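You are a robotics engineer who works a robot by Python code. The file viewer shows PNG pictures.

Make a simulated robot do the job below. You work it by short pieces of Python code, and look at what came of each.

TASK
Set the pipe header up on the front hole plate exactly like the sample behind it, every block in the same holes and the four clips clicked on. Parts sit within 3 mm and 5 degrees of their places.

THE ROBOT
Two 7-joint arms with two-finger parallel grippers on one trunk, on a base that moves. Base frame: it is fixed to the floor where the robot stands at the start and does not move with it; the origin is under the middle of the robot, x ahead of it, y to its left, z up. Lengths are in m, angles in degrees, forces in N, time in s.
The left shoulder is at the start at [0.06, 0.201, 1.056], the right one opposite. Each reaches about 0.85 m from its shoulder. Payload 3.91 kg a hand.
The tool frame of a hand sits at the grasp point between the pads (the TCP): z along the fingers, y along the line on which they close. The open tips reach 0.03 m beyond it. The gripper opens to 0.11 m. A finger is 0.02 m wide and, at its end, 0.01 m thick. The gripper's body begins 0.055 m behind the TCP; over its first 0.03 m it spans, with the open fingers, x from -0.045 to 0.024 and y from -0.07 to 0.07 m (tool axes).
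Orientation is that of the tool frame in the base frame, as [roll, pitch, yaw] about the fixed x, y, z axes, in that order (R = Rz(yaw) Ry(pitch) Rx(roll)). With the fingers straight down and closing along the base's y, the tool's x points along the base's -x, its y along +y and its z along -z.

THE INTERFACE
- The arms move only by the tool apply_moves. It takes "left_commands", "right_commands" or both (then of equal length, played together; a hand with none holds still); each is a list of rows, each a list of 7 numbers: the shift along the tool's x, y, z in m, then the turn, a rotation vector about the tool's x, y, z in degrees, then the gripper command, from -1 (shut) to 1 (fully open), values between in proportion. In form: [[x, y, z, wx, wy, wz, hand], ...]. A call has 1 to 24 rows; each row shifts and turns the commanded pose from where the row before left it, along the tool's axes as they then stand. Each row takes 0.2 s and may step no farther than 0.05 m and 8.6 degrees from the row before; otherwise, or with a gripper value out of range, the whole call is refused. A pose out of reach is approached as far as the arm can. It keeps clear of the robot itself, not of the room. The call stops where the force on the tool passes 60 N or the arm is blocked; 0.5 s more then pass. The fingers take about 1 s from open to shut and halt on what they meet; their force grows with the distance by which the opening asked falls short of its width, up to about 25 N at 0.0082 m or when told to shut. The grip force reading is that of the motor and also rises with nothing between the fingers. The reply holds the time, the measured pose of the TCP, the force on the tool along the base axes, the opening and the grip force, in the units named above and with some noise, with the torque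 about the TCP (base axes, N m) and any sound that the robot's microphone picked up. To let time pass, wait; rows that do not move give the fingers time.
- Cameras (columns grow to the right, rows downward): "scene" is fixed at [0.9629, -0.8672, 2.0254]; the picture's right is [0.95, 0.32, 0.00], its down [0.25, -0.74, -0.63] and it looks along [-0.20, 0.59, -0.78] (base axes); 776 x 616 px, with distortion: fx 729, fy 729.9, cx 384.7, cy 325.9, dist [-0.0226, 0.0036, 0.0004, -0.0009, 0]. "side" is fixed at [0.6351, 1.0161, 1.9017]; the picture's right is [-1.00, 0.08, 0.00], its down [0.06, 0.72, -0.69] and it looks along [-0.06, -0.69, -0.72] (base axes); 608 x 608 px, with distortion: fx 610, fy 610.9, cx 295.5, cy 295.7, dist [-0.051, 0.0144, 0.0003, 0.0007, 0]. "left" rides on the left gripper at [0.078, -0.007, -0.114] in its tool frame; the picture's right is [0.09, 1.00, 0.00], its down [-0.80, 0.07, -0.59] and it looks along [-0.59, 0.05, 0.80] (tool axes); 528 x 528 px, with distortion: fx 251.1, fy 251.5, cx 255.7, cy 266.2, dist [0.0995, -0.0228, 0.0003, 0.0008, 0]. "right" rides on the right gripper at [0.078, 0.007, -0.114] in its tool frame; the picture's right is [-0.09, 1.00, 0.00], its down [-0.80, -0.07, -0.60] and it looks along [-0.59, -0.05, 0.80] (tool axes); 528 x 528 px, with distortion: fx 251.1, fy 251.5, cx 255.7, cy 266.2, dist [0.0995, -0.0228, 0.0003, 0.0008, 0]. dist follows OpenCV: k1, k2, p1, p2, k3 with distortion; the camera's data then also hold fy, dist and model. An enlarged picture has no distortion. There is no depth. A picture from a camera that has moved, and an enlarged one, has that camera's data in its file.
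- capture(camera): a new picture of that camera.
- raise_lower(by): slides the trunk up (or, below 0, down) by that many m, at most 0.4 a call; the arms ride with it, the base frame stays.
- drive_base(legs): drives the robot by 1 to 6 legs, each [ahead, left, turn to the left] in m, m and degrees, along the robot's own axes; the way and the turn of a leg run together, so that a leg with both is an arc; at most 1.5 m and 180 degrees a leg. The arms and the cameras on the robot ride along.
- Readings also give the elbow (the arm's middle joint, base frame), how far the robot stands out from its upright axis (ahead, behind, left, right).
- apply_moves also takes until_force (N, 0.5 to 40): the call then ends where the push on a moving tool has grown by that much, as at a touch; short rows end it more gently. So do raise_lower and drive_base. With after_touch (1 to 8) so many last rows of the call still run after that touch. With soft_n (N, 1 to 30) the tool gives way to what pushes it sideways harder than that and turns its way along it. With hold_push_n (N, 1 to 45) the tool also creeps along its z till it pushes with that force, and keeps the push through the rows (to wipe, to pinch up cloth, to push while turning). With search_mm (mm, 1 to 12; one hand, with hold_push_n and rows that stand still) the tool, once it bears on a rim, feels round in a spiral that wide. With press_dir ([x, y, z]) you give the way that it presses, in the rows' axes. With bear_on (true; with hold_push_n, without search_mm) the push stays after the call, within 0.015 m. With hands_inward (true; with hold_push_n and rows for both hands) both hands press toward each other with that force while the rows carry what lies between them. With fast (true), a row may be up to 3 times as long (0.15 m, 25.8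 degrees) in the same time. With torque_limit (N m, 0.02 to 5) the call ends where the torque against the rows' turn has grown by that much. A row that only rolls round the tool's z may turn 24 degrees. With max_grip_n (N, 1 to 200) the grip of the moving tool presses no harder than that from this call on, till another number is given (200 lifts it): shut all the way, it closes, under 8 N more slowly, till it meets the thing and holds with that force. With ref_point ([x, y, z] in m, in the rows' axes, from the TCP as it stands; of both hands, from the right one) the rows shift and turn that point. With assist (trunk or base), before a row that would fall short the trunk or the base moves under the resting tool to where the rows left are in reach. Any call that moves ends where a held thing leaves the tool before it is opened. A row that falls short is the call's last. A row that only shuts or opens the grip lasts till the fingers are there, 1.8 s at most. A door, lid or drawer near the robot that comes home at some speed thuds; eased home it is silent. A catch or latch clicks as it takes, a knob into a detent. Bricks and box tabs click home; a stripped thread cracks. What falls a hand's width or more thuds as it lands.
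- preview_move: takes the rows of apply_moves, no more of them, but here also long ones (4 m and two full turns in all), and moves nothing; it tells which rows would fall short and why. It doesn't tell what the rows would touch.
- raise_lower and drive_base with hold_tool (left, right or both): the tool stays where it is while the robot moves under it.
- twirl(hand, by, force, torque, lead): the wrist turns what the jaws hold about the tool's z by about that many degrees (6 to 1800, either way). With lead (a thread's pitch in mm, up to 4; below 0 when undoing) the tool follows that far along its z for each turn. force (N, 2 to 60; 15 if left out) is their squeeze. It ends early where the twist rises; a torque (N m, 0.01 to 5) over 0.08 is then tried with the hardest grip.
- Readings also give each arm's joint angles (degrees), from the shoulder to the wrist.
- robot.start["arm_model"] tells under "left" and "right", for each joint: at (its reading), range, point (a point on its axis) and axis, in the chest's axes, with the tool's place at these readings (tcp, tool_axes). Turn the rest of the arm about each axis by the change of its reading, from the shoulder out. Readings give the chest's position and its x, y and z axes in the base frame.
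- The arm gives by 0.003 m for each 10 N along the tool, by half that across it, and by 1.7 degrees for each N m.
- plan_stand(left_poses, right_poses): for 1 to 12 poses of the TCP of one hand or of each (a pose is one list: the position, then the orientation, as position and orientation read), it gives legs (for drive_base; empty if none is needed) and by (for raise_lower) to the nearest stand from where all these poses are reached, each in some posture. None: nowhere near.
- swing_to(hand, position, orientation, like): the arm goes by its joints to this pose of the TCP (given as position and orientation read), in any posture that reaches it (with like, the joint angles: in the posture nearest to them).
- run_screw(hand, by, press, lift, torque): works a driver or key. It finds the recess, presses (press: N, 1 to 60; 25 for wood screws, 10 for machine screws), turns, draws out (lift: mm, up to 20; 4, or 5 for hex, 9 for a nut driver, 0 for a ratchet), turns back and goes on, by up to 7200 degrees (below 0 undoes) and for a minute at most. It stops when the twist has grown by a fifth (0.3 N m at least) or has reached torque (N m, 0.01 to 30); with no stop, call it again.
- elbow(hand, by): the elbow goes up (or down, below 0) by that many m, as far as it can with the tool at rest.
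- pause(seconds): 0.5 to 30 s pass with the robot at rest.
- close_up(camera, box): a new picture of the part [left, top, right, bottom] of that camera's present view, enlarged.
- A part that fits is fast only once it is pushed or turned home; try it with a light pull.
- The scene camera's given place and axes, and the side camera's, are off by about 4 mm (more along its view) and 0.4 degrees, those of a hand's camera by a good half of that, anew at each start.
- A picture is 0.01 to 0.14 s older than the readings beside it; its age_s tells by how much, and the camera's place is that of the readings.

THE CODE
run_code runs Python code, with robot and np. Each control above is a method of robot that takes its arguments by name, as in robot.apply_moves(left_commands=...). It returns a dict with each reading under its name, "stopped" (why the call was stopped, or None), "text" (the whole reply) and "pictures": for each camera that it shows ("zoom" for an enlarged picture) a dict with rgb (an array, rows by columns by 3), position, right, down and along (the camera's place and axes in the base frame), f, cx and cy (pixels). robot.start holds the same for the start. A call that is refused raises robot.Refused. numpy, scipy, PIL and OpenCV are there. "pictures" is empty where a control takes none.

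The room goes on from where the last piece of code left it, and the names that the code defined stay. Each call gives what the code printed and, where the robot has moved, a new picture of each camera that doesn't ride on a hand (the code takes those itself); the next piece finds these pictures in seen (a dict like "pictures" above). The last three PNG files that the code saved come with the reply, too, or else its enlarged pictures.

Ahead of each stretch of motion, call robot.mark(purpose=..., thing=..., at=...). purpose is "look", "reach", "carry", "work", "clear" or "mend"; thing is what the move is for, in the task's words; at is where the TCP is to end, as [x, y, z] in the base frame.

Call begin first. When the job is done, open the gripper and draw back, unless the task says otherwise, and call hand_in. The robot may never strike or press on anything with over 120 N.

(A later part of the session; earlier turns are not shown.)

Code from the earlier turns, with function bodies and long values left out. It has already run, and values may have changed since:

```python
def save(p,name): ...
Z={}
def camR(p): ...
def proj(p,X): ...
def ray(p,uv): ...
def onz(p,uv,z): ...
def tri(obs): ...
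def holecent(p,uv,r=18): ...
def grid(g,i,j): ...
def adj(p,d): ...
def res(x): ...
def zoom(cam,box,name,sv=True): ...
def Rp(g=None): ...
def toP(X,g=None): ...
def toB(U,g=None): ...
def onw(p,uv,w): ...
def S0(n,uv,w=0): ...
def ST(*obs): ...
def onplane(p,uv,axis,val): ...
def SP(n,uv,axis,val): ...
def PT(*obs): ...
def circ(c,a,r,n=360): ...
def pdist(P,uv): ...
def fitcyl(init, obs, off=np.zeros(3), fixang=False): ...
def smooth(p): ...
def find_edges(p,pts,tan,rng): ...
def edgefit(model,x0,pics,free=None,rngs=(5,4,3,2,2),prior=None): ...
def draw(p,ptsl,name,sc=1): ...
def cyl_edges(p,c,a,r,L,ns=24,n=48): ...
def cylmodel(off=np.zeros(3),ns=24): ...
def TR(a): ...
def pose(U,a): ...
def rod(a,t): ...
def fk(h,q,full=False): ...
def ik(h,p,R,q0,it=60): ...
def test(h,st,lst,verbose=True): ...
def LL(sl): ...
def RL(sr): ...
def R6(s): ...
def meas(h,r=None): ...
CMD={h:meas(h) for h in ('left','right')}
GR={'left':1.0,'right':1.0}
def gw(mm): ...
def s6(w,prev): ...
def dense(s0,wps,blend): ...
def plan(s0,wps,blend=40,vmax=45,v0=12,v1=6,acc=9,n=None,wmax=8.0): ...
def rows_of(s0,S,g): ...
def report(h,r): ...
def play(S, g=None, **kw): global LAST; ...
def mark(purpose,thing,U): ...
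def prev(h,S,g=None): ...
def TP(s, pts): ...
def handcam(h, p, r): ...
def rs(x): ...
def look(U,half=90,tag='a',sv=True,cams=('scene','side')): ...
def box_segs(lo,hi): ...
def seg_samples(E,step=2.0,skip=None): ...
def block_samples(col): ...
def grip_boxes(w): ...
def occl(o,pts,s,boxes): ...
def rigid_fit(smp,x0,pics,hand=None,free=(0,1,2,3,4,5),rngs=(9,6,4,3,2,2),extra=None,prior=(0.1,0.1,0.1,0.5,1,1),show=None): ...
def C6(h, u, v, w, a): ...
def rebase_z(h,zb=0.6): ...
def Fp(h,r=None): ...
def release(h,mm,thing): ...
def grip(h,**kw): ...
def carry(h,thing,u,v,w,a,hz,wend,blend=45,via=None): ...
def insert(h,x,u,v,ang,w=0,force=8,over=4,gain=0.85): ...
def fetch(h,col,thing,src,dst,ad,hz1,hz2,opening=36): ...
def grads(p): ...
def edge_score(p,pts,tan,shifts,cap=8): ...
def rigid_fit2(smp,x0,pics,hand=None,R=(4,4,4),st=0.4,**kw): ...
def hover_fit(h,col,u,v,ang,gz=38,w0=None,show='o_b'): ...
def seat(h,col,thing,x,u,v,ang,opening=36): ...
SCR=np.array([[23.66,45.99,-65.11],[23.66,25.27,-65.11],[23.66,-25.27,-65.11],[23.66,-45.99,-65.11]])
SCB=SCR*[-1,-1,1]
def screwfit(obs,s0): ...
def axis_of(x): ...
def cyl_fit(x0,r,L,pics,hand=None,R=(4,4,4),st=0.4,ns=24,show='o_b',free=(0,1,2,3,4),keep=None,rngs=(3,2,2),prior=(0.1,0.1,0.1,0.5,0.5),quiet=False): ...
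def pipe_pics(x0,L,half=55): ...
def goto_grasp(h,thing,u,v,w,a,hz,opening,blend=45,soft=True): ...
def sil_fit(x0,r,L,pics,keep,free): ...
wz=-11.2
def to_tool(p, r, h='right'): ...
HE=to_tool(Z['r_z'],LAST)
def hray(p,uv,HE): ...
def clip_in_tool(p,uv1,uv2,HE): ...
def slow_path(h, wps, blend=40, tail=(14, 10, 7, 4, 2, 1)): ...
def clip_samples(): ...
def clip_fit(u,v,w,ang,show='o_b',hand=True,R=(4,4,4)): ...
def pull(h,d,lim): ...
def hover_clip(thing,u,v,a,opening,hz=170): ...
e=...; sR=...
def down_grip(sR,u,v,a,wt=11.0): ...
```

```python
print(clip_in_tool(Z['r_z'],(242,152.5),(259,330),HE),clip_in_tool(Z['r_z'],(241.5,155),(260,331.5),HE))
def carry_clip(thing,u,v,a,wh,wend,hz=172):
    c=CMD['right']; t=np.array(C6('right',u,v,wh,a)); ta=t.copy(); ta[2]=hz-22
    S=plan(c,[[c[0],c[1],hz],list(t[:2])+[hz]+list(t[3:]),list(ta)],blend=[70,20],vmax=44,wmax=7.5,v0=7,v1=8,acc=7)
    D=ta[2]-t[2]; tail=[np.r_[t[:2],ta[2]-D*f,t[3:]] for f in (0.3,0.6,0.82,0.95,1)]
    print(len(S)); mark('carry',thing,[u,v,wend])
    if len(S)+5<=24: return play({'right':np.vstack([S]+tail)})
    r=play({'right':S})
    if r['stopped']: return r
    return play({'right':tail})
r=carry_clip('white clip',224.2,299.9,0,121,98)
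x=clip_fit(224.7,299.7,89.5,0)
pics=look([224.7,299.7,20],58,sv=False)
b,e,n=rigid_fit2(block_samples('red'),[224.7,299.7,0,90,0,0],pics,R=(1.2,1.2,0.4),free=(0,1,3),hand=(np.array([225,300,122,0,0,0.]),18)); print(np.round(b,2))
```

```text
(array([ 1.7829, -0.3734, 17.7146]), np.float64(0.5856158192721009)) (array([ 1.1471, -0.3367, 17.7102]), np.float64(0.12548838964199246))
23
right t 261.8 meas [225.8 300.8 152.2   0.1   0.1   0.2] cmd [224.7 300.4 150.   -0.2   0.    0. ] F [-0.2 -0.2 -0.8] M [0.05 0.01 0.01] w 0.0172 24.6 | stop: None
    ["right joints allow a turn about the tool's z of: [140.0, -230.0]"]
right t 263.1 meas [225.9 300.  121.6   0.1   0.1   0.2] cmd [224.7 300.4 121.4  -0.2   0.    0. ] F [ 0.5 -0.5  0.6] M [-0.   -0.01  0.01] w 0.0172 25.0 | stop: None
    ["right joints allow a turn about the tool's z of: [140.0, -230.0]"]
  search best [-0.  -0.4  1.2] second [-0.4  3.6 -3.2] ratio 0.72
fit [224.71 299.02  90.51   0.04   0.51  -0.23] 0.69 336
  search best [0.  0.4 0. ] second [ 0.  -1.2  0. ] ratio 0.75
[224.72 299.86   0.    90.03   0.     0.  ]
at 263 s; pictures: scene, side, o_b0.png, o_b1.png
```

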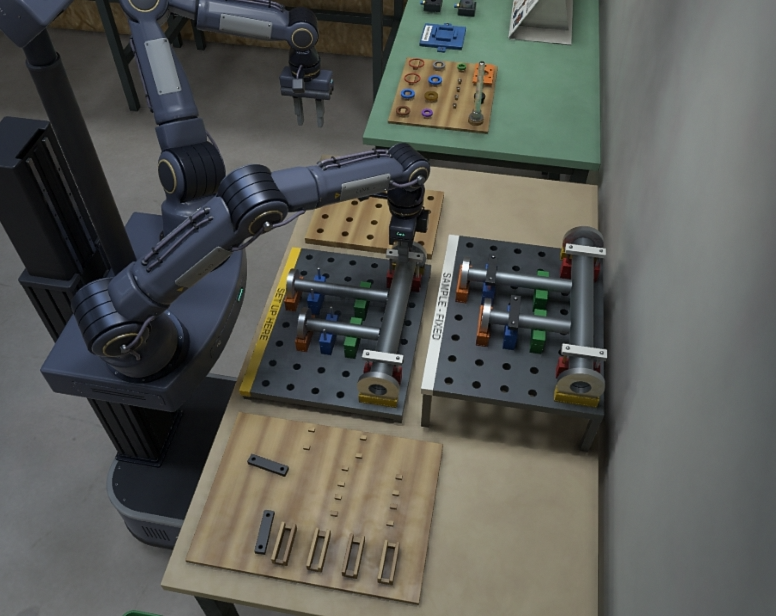

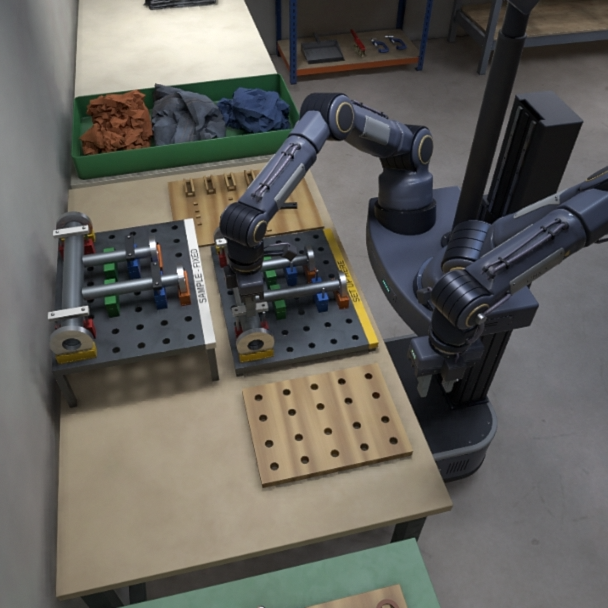

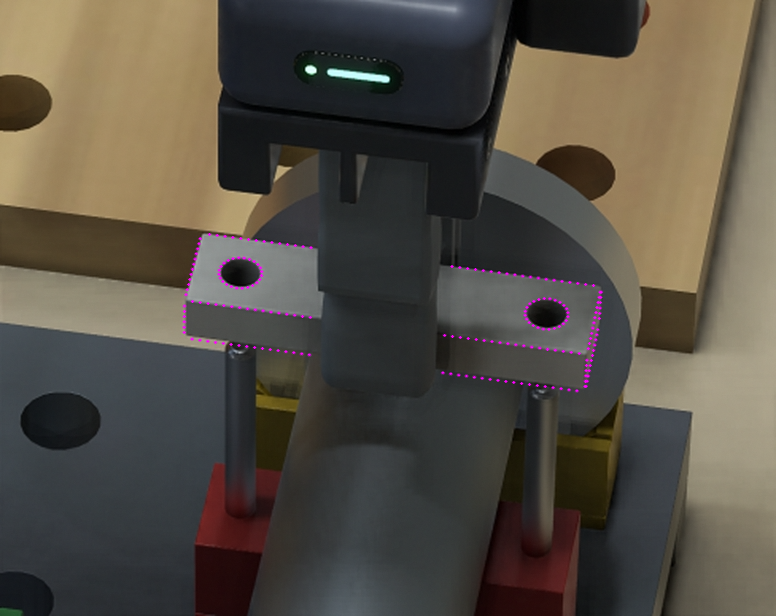

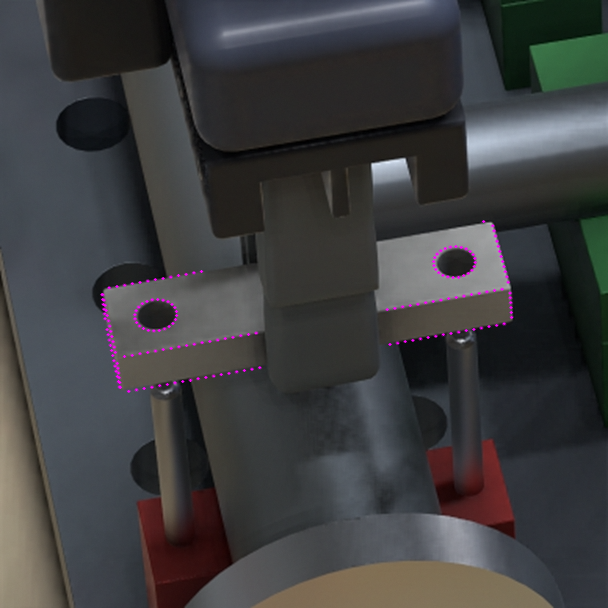

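```python
def press_clip(thing,x,u,v,ang,wf,pl=4.0):
    c=CMD['right'].copy(); z0=c[2]; c[0]+=0.9*(u-x[0]); c[1]+=0.9*(v-x[1]); c[3]+=0.8*(ang-x[3])
    D=x[2]-wf; dz=list(np.linspace(2,D-2,7))+[D,D+1.7,D+3.2]
    mark('work',thing,[u,v,wf+32])
    r=play({'right':[c+[0,0,-d,0,0,0] for d in dz]},until_force=6)
    snap='snap' in r['text']
    y=clip_fit(u,v,wf,ang,show='o_c',R=(2,2,4))
    if r['stopped']: CMD['right'][2]=z0-(x[2]-y[2])
    return snap,y,r
snap,y,r=press_clip('white clip',x,224.7,299.85,0,67)
if snap and abs(y[2]-67)<0.8 and r['stopped']:
    z=CMD['right'][2]; r=pull('right',1.4,4.0)
    y=clip_fit(224.7,299.85,67,0,show='o_c',R=(1.6,1.6,2.4))
    if r['stopped']: CMD['right'][2]=z
```

```text
right t 265.4 meas [226.3 299.4  97.9  -0.5  -0.3   0.3] cmd [224.7 301.2  94.7  -0.2   0.    0. ] F [ 1.4 -0.3  4.9] M [ 0.01 -0.07  0.03] w 0.0172 25.6 | stop: None
    ["right joints allow a turn about the tool's z of: [140.0, -230.0]", 'heard: snap']
  search best [-0.  -0.   0.4] second [-0.   0.8 -0.8] ratio 0.75
fit [224.75 299.57  67.12  -0.3    0.11  -0.56] 0.74 349
at 265 s; pictures: scene, side, o_c0.png, o_c1.png
```

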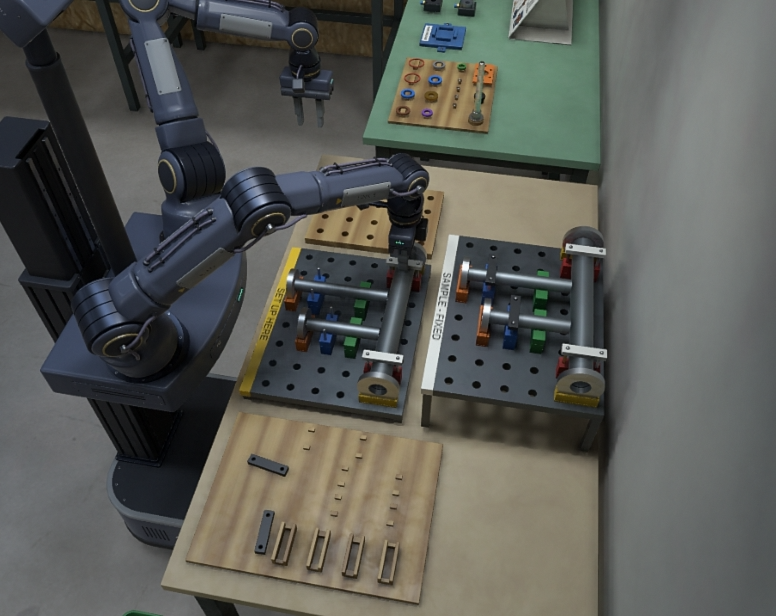

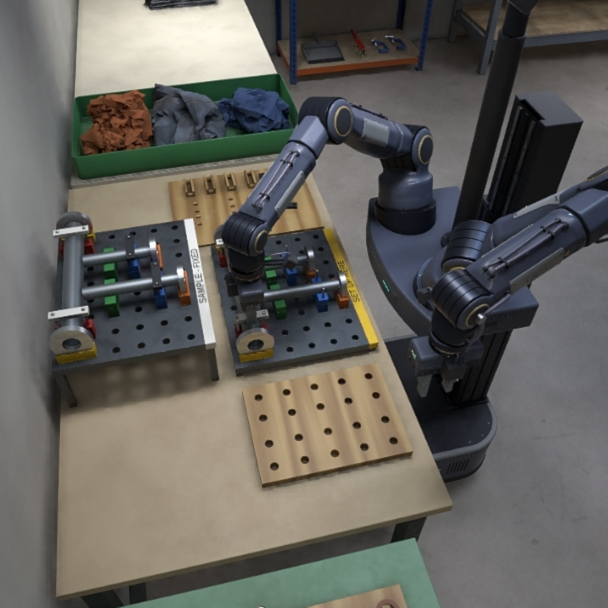

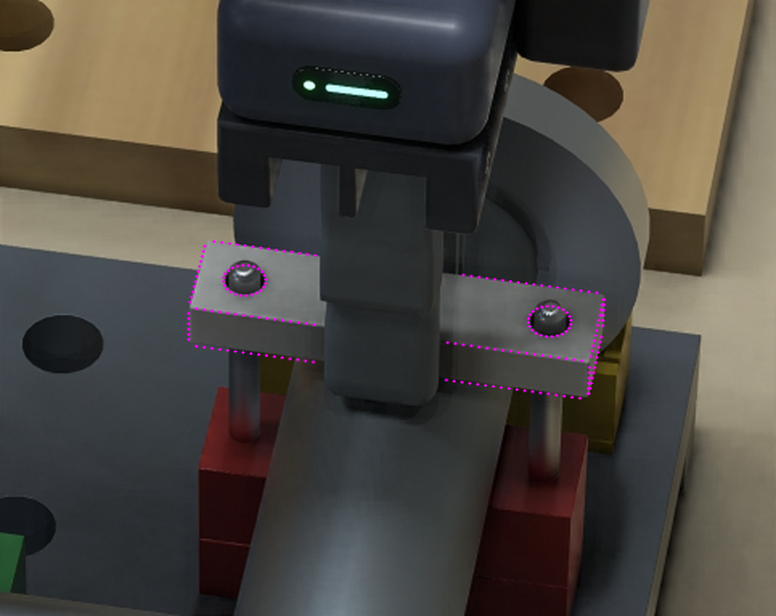

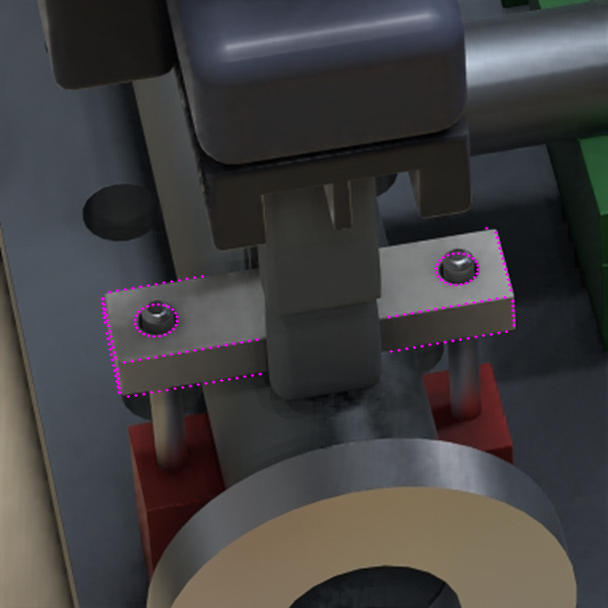

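```python
c=CMD['right'].copy()
r=play({'right':[c+[0,0,z,0,0,0] for z in (1.8,3.2,4.0,4.6,4.6,4.6)]},until_force=9)
y=clip_fit(224.7,299.85,67,0,show=None,R=(1.6,1.6,2.4))
if r['stopped']: CMD['right'][2]=98.0
```

```text
right t 266.8 meas [226.3 299.4  97.9  -0.4  -0.3   0.3] cmd [224.7 301.2  99.3  -0.2   0.    0. ] F [ 2.1  0.7 -2.8] M [ 0.02 -0.17  0.  ] w 0.0172 24.9 | stop: None
    ["right joints allow a turn about the tool's z of: [140.0, -230.0]"]
  search best [-0.  -0.   0.4] second [-0.   0.8 -0.8] ratio 0.75
fit [224.74 299.61  67.09  -0.34   0.11  -0.46] 0.7 344
at 267 s; pictures: scene, side, 371_zoom.png, 372_zoom.png
```

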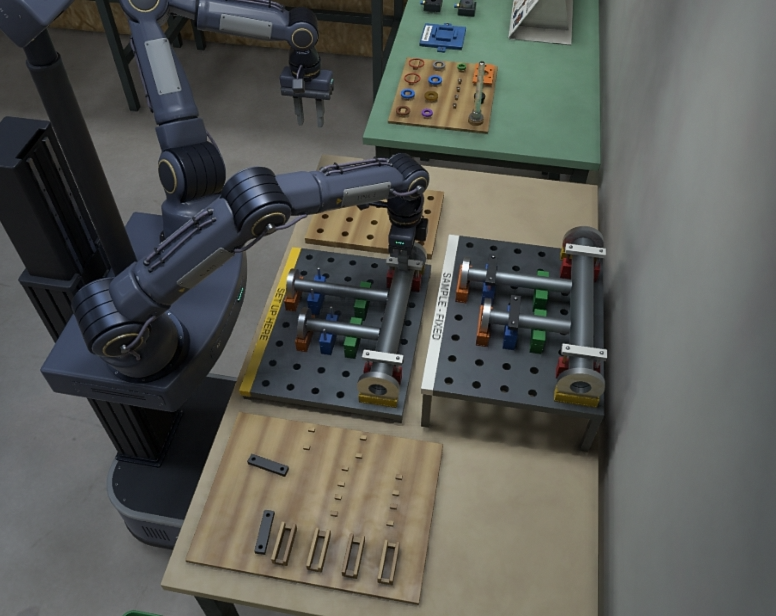

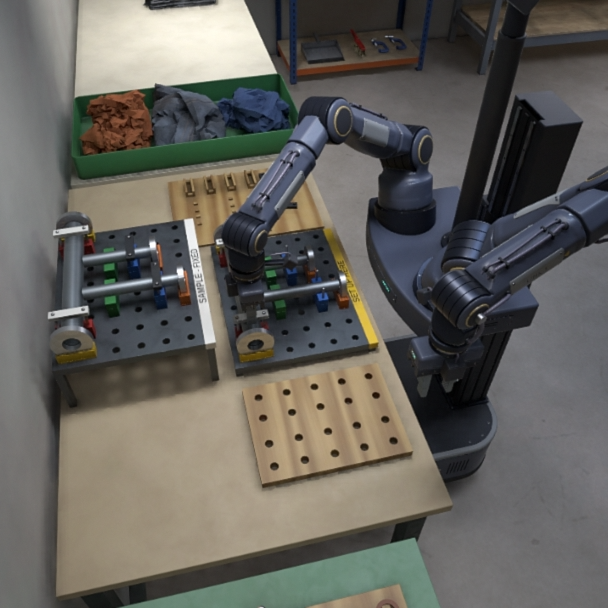

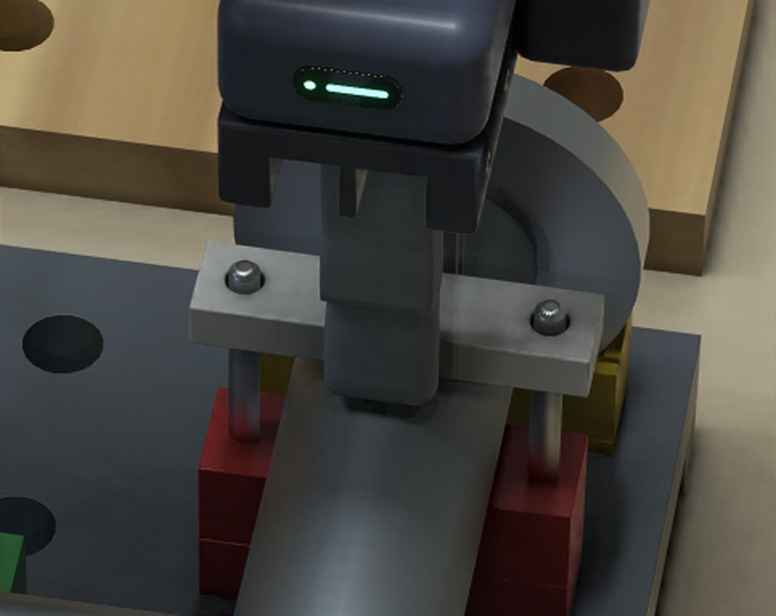

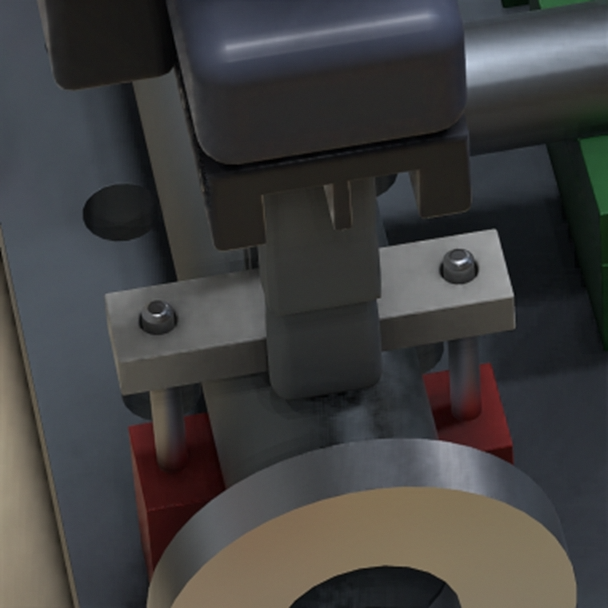

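```python
release('right',30,'white clip')
def hover_clip(thing,u,v,a,opening,hz=170):
    c=CMD['right']; t=np.array(C6('right',u,v,32,a)); ta=t.copy(); ta[2]=62
    S=plan(c,[[c[0],c[1],hz],list(t[:2])+[hz-25]+list(t[3:]),list(ta)],blend=[30,45],vmax=43,wmax=7.5,v0=9,v1=12,acc=7)
    tail=[np.r_[t[:2],z,t[3:]] for z in (50,41,35.5,33,t[2])]; print(len(S))
    mark('reach',thing,[u,v,11]); g=[GR['right']]*4+[gw(opening)]*(len(S)-4)
    if len(S)+5<=24: r=play({'right':np.vstack([S]+tail)},{'right':g+[gw(opening)]*5})
    else:
        r=play({'right':S},{'right':g})
        if not r['stopped']: r=play({'right':tail})
    look([u,v,20],75); zoom('right',[130,110,390,370],'r_z'); return r
r=hover_clip('black clip',49.7,-164.0,-9.6,30)
```

```text
right t 267.6 meas [224.8 300.7 100.7  -0.3   0.3  -0.1] cmd [224.7 301.2  99.3  -0.2   0.    0. ] F [-0.   0.4  0.2] M [0.02 0.03 0.  ] w 0.0299 0.0 | stop: None
    ["right joints allow a turn about the tool's z of: [140.0, -230.0]"]
18
right t 273.1 meas [  49.5 -164.3   30.1   -9.8    0.1    0.2] cmd [  50.2 -163.5   32.4   -9.8    0.     0. ] F [0.4 0.8 0.1] M [-0.01  0.03  0.01] w 0.0299 0.0 | stop: None
    ["right joints allow a turn about the tool's z of: [240.0, -200.0]"]
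at 273 s; pictures: scene, side, s_a.png, d_a.png, r_z.png
```

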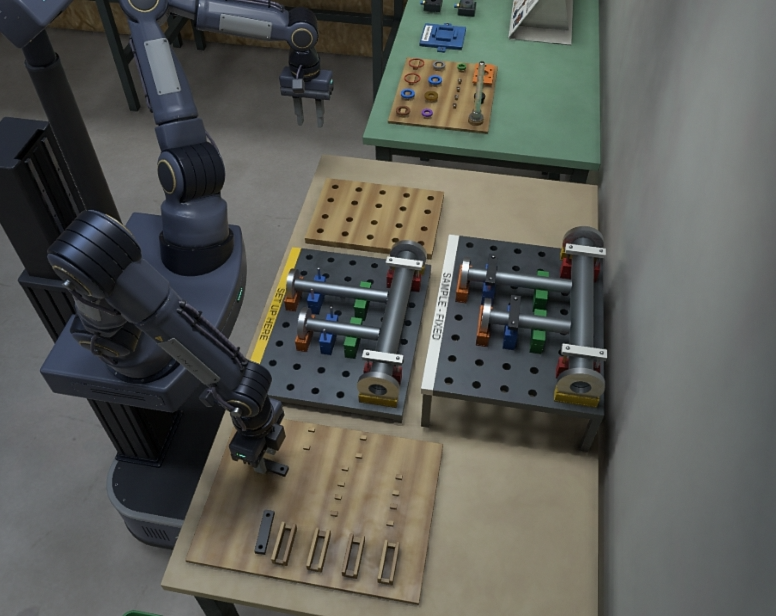

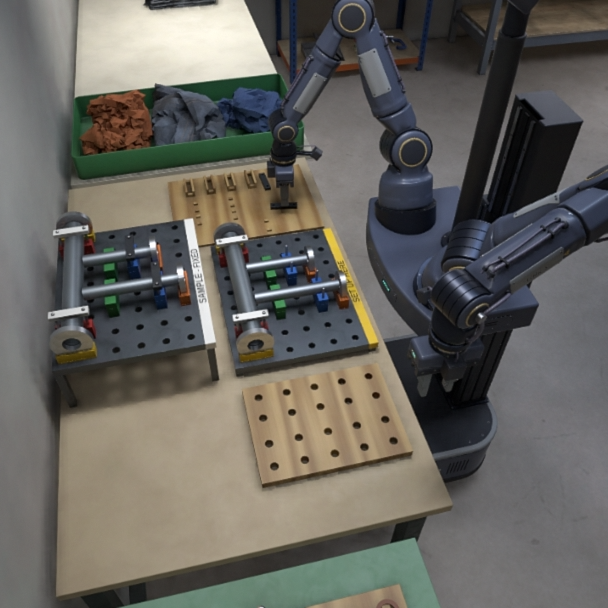

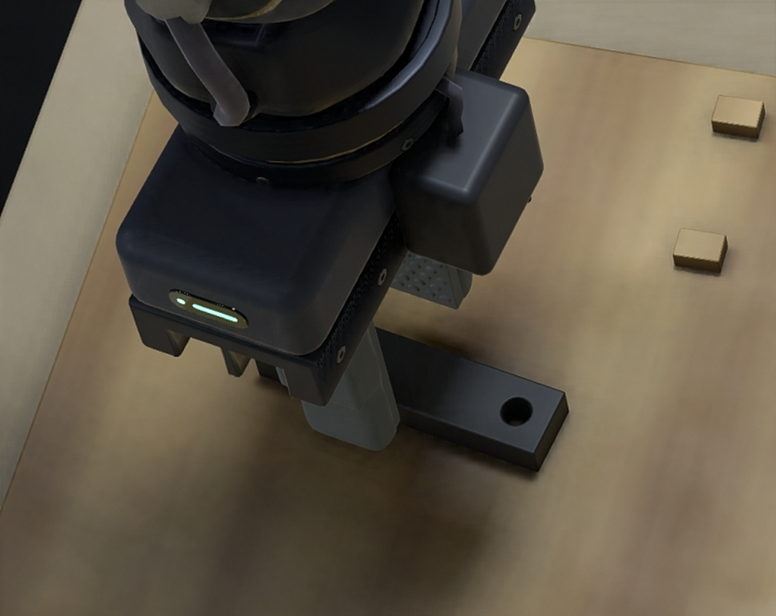

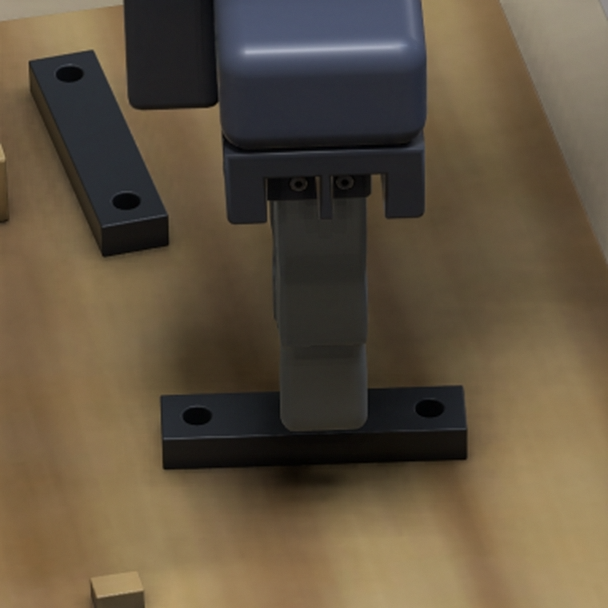

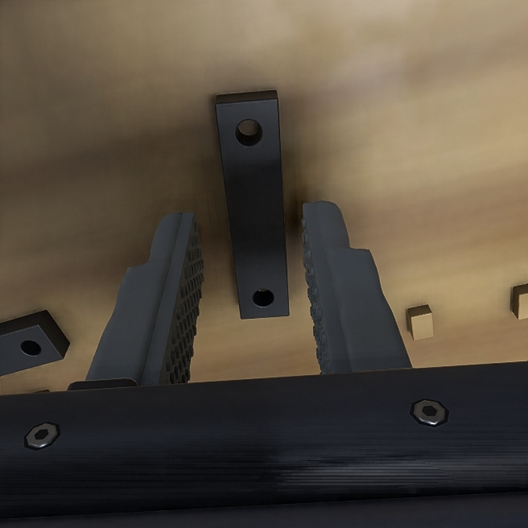

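```python
m2=clip_in_tool(Z['r_z'],(237,129),(255,295),HE)[0]; ex2=(np.array([4.14,-302.28,wz])-sR[:3])@(Rp().T@R6(sR))
off=((ex2-m2)+np.array([-1.65-0.52,1.2-0.29,35.59-31.87]))/2; print(ex2-m2,off)
ct,ang=clip_in_tool(Z['r_z'],(249,132),(263,297.5),HE); ct=ct+off; print(ct,ang)
s_est=CMD['right'].copy(); s_est[:3]=np.array([49.7,-164.0,wz])-(Rp().T@R6(s_est))@ct; print(np.round(s_est,2),np.round(meas('right'),1))
s_est[2]=(s_est[2]+meas('right')[2])/2
if np.linalg.norm(s_est[:3]-[49.7,-164,31])<4.5:
    r=down_grip(s_est,49.7,-164.0,-9.6,wt=11.6)
    zoom('right',[130,110,390,370],'r_z')
```

```text
[-2.8539  0.7327  4.2055] [-2.5119  0.8213  3.9627]
[-1.731   1.8795 41.4883] 0.6523553011030873
[  47.68 -165.56   30.29   -9.75    0.      0.  ] [  49.5 -164.3   30.1   -9.8    0.1    0.2]
right t 274.6 meas [  52.8 -163.3   11.9   -9.8    0.1    0.2] cmd [  51.8 -162.3   13.8   -9.8    0.     0. ] F [-0.4  0.5  0. ] M [-0.03 -0.01 -0.02] w 0.0299 0.1 | stop: None
    ["right joints allow a turn about the tool's z of: [240.0, -210.0]"]
right t 275.4 meas [  52.7 -163.1   11.5   -9.8    0.2    0.2] cmd [  51.8 -162.3   13.8   -9.8    0.     0. ] F [ 0.   0.1 -0.1] M [-0.01  0.01  0.01] w 0.0169 24.8 | stop: None
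    ["right joints allow a turn about the tool's z of: [240.0, -210.0]"]
at 275 s; pictures: scene, side, r_z.png
```

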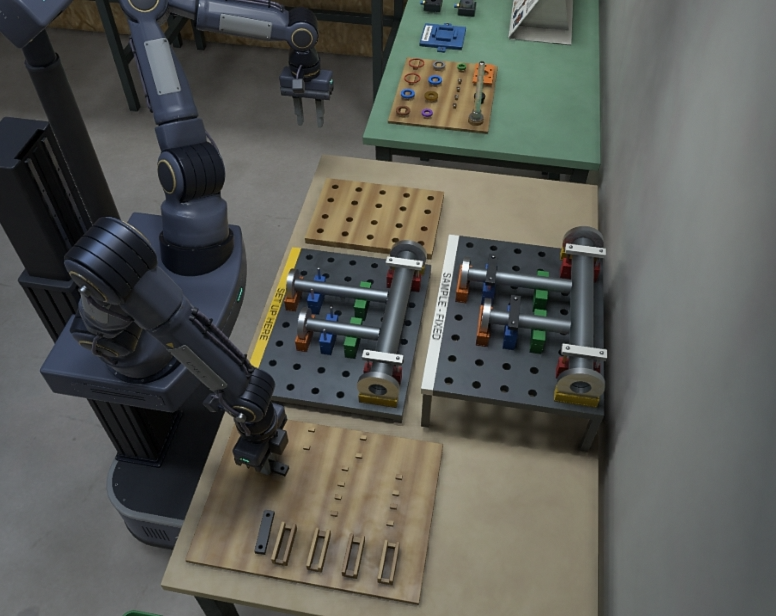

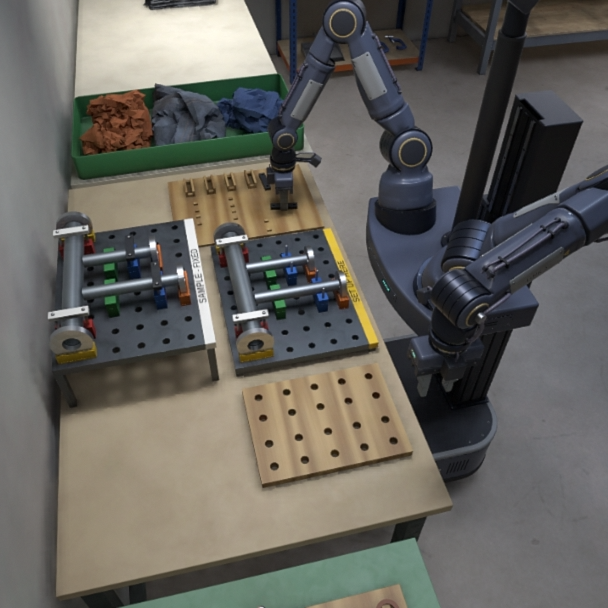

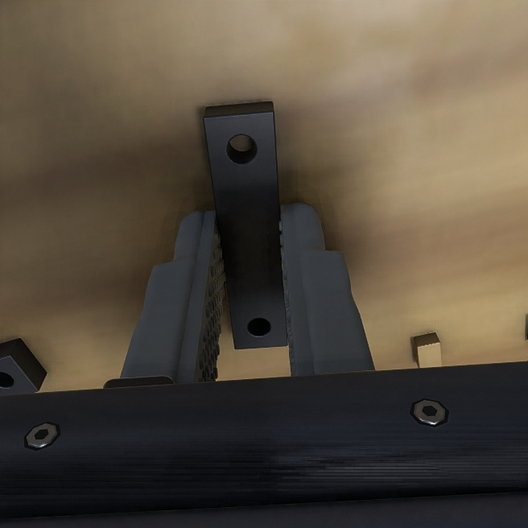

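```python
r=carry_clip('black clip',50.9,225.5,90,115,92,hz=168)
x=clip_fit(50.4,224.9,82,90,R=(4.4,4.4,4))
pics=look([50.4,224.9,20],58,sv=False)
b,e,n=rigid_fit2(block_samples('blue'),[50.4,224.9,0,0,0,0],pics,R=(1.2,1.2,0.4),free=(0,1,3),hand=(np.array([50,225,115,90,0,0.]),18)); print(np.round(b,2))
zoom('right',[130,110,390,370],'r_z')
```

```text
21
right t 280.5 meas [ 50.7 226.8 148.   89.8  -0.2   0.1] cmd [ 51.4 226.  146.   89.8   0.    0. ] F [-0.7  0.  -0.1] M [0.02 0.04 0.  ] w 0.017 25.2 | stop: None
    ["right joints allow a turn about the tool's z of: [260.0, -170.0]"]
right t 281.8 meas [ 51.3 224.6 115.   89.8  -0.2   0.1] cmd [ 51.4 226.  115.4  89.8   0.    0. ] F [-0.6 -0.3 -0.2] M [-0.02  0.01  0.02] w 0.017 25.0 | stop: None
    ["right joints allow a turn about the tool's z of: [260.0, -170.0]"]
  search best [-1.6 -0.8 -0. ] second [-1.2 -1.2  1.2] ratio 0.88
fit [ 48.93 224.63  82.56  89.66  -0.67   0.59] 0.64 254
  search best [0. 0. 0.] second [0.4 1.2 0.4] ratio 0.71
[ 50.42 224.82   0.     0.23   0.     0.  ]
at 282 s; pictures: scene, side, o_b0.png, o_b1.png, r_z.png
```

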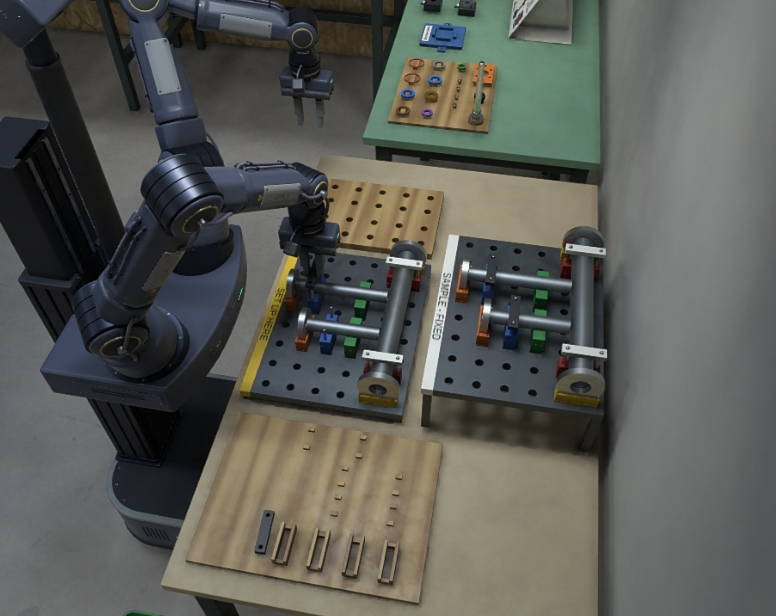

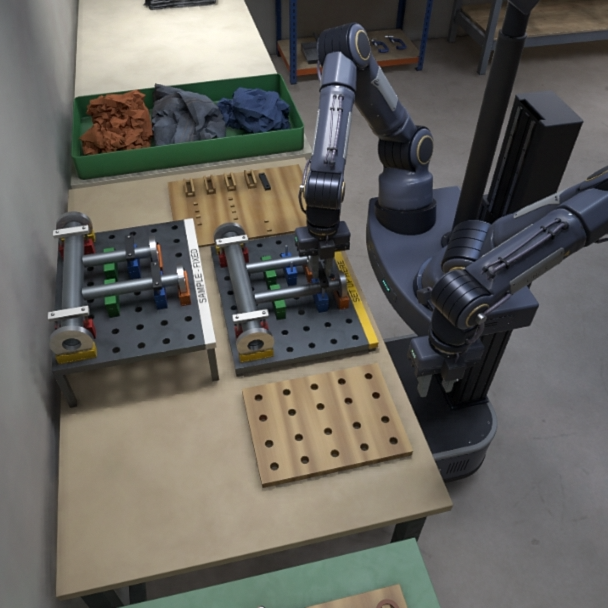

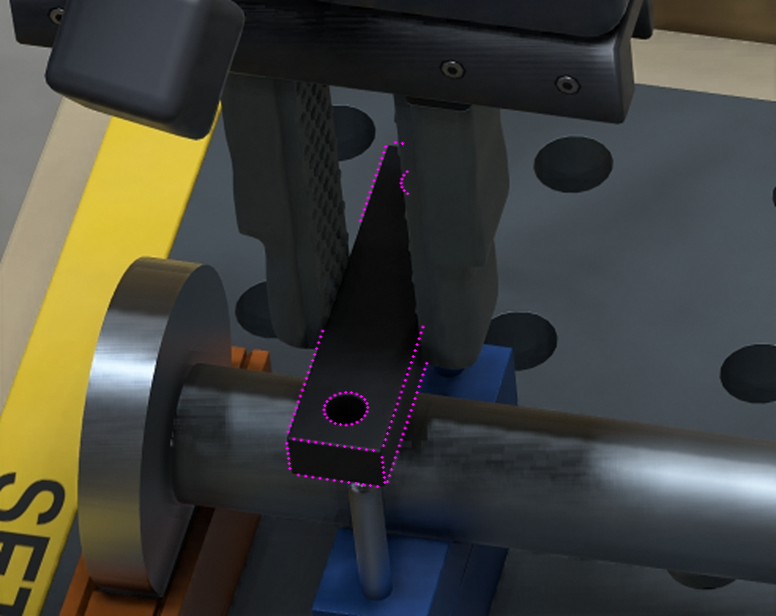

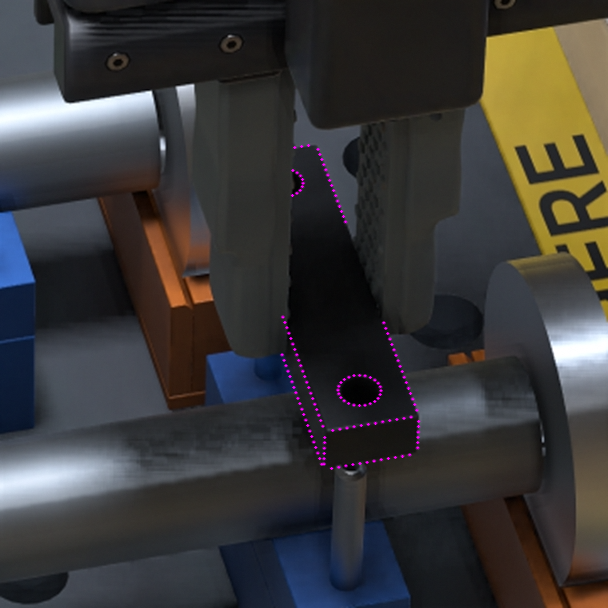

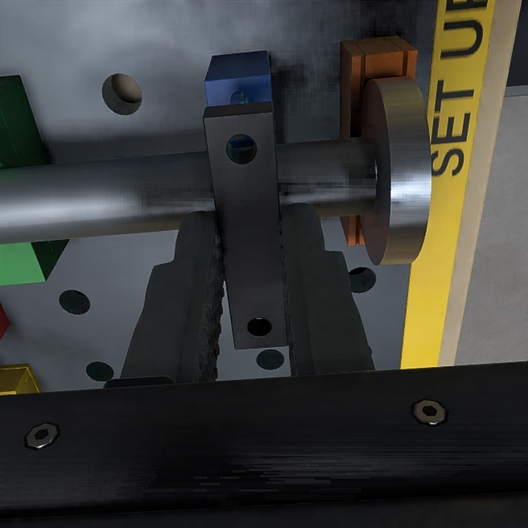

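```python
snap,y,r=press_clip('black clip',x,50.25,224.8,90.1,59.5)
print(snap,CMD['right'])
```

```text
right t 284.4 meas [ 52.5 225.   92.2  90.4  -0.1   0.2] cmd [ 52.6 226.2  89.1  90.2   0.    0. ] F [-1.5  0.6 -2.2] M [-0.07  0.02  0.02] w 0.017 25.0 | stop: stopped in row 10 (right hand): the force on the tool changed by as much as was asked; the commanded pose now lies on the row's line, as far along as the tool got
    ["right joints allow a turn about the tool's z of: [270.0, -170.0]", 'heard: snap', "stopped in row 10 (right hand): the force on the tool changed by as much as was asked; the commanded pose now lies on the row's line, as far along as the tool got"]
  search best [ 0.4 -0.   0.4] second [ 0.8 -1.2  1.6] ratio 0.88
fit [ 50.65 224.98  59.89  90.22  -0.46  -0.72] 0.52 263
True [ 52.5919 226.1565  92.7257  90.1981   0.       0.    ]
at 284 s; pictures: scene, side, o_c0.png, o_c1.png
```

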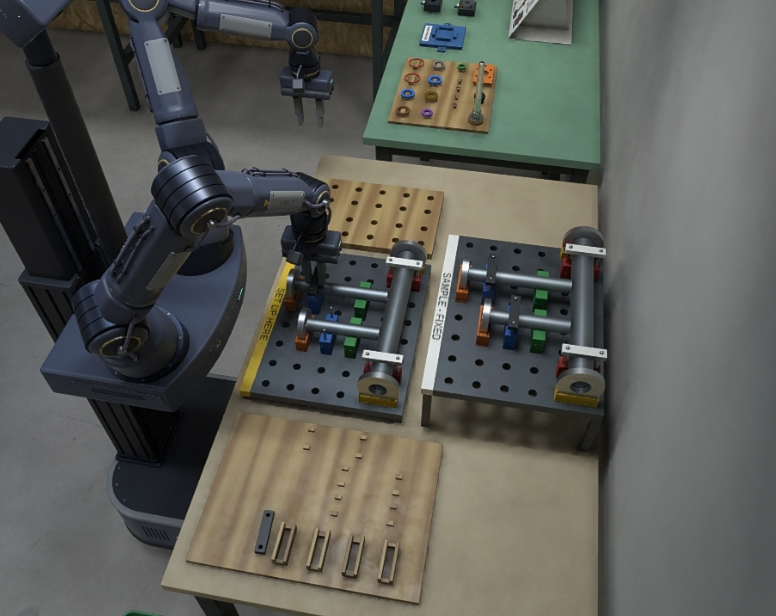

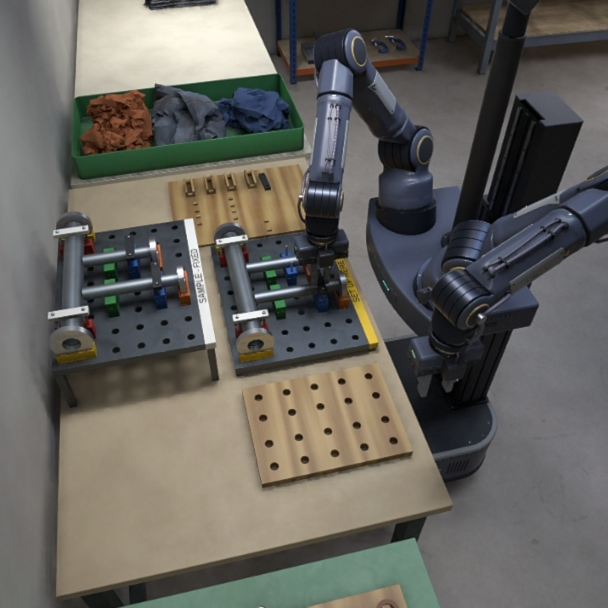

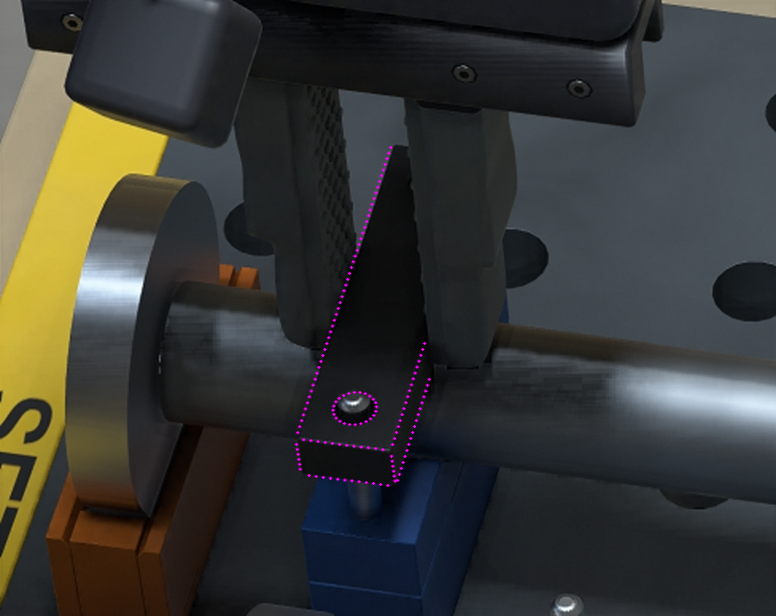

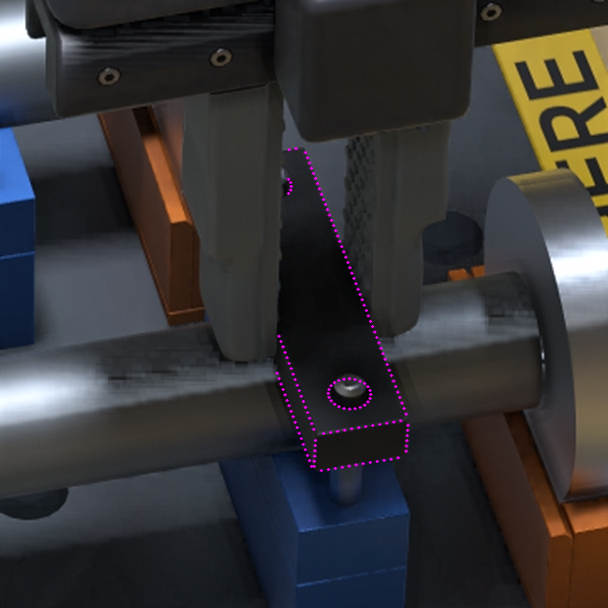

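```python
z=CMD['right'][2]; c=CMD['right'].copy()
r=play({'right':[c+[0,0,d,0,0,0] for d in (0.5,0.5,0.5)]},until_force=2.5)
y=clip_fit(50.4,224.9,59.5,90,show=None,R=(1.6,1.6,2.4))
if r['stopped']: CMD['right'][2]=z
```

```text
right t 285.7 meas [ 52.4 225.4  92.2  90.4  -0.1   0.2] cmd [ 52.6 226.2  93.2  90.2   0.    0. ] F [-1.2 -0.2 -1.5] M [-0.08  0.03 -0.01] w 0.017 25.3 | stop: stopped in row 3 (right hand): the force on the tool changed by as much as was asked; the commanded pose now lies on the row's line, as far along as the tool got
    ["right joints allow a turn about the tool's z of: [270.0, -170.0]", "stopped in row 3 (right hand): the force on the tool changed by as much as was asked; the commanded pose now lies on the row's line, as far along as the tool got"]
  search best [-0.  -0.   0.4] second [-0.4 -1.2 -1.2] ratio 0.87
fit [ 50.5  225.21  59.88  90.32  -0.45  -0.37] 0.54 229
at 286 s; pictures: scene, side, 397_zoom.png, 398_zoom.png
```

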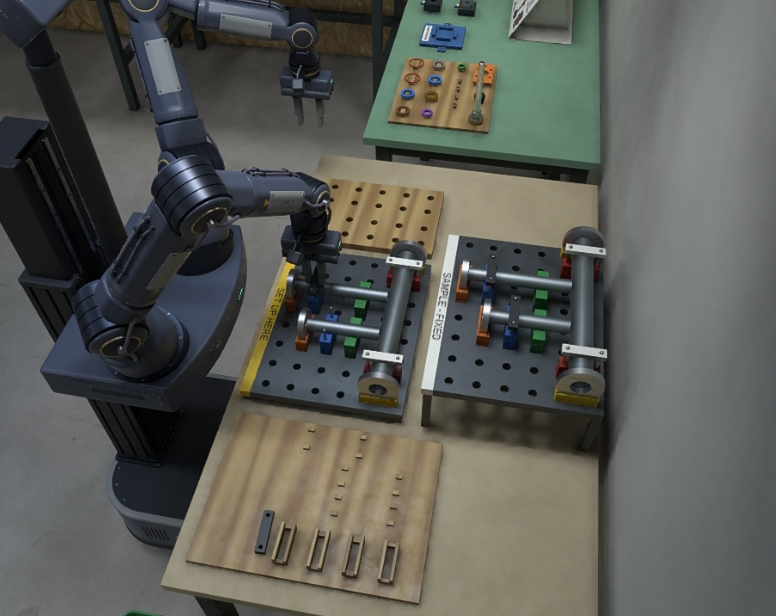

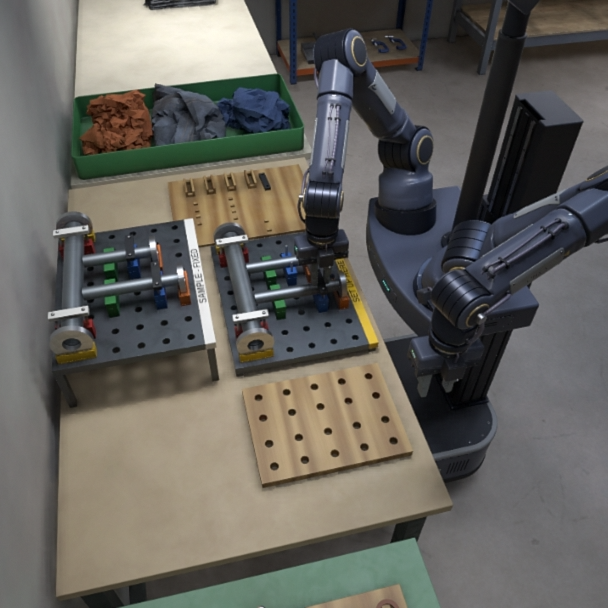

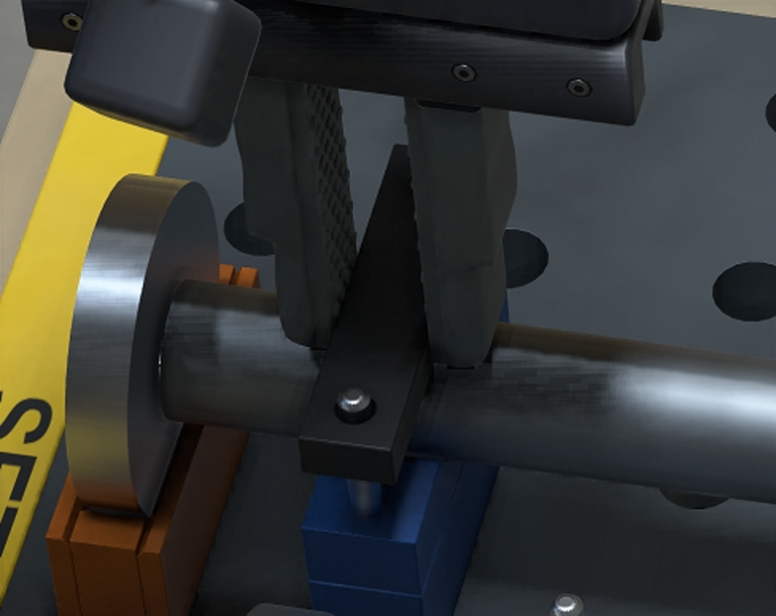

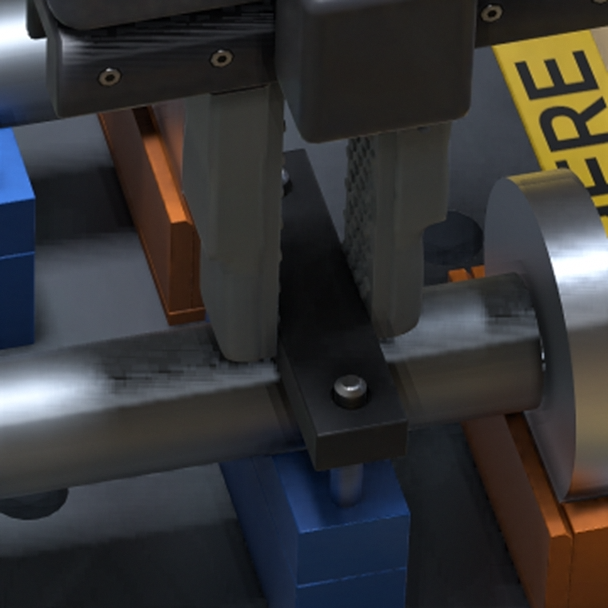

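```python
zoom('scene',[190,430,330,570],'s_t',False); zoom('side',[240,150,330,240],'d_t',False)
print(PT(('s_t',(483,402)),('d_t',(113,221))),PT(('s_t',(438,567)),('d_t',(83,130))))
release('right',30,'black clip')
r=hover_clip('black clip',79.3,-288.7,93.6,26,hz=162)
```

```text
(array([ 106.69  , -270.9259,   -3.005 ]), np.float64(0.5)) (array([ 107.5648, -338.2948,   -2.0584]), np.float64(1.2))
right t 286.4 meas [ 52.7 225.1  92.7  90.4   0.    0.2] cmd [ 52.6 226.2  92.7  90.2   0.    0. ] F [-0.  -0.2 -0.5] M [-0.02  0.    0.02] w 0.0298 0.0 | stop: None
    ["right joints allow a turn about the tool's z of: [270.0, -170.0]"]
19
right t 292.1 meas [  81.6 -288.4   30.8   93.5   -0.3    0.3] cmd [  79.8 -288.2   32.4   93.4    0.     0. ] F [-0.3 -0.5 -0.1] M [-0.02  0.02  0.  ] w 0.0259 0.2 | stop: None
    ["right joints allow a turn about the tool's z of: [350.0, -70.0]"]
at 292 s; pictures: scene, side, s_a.png, d_a.png, r_z.png
```

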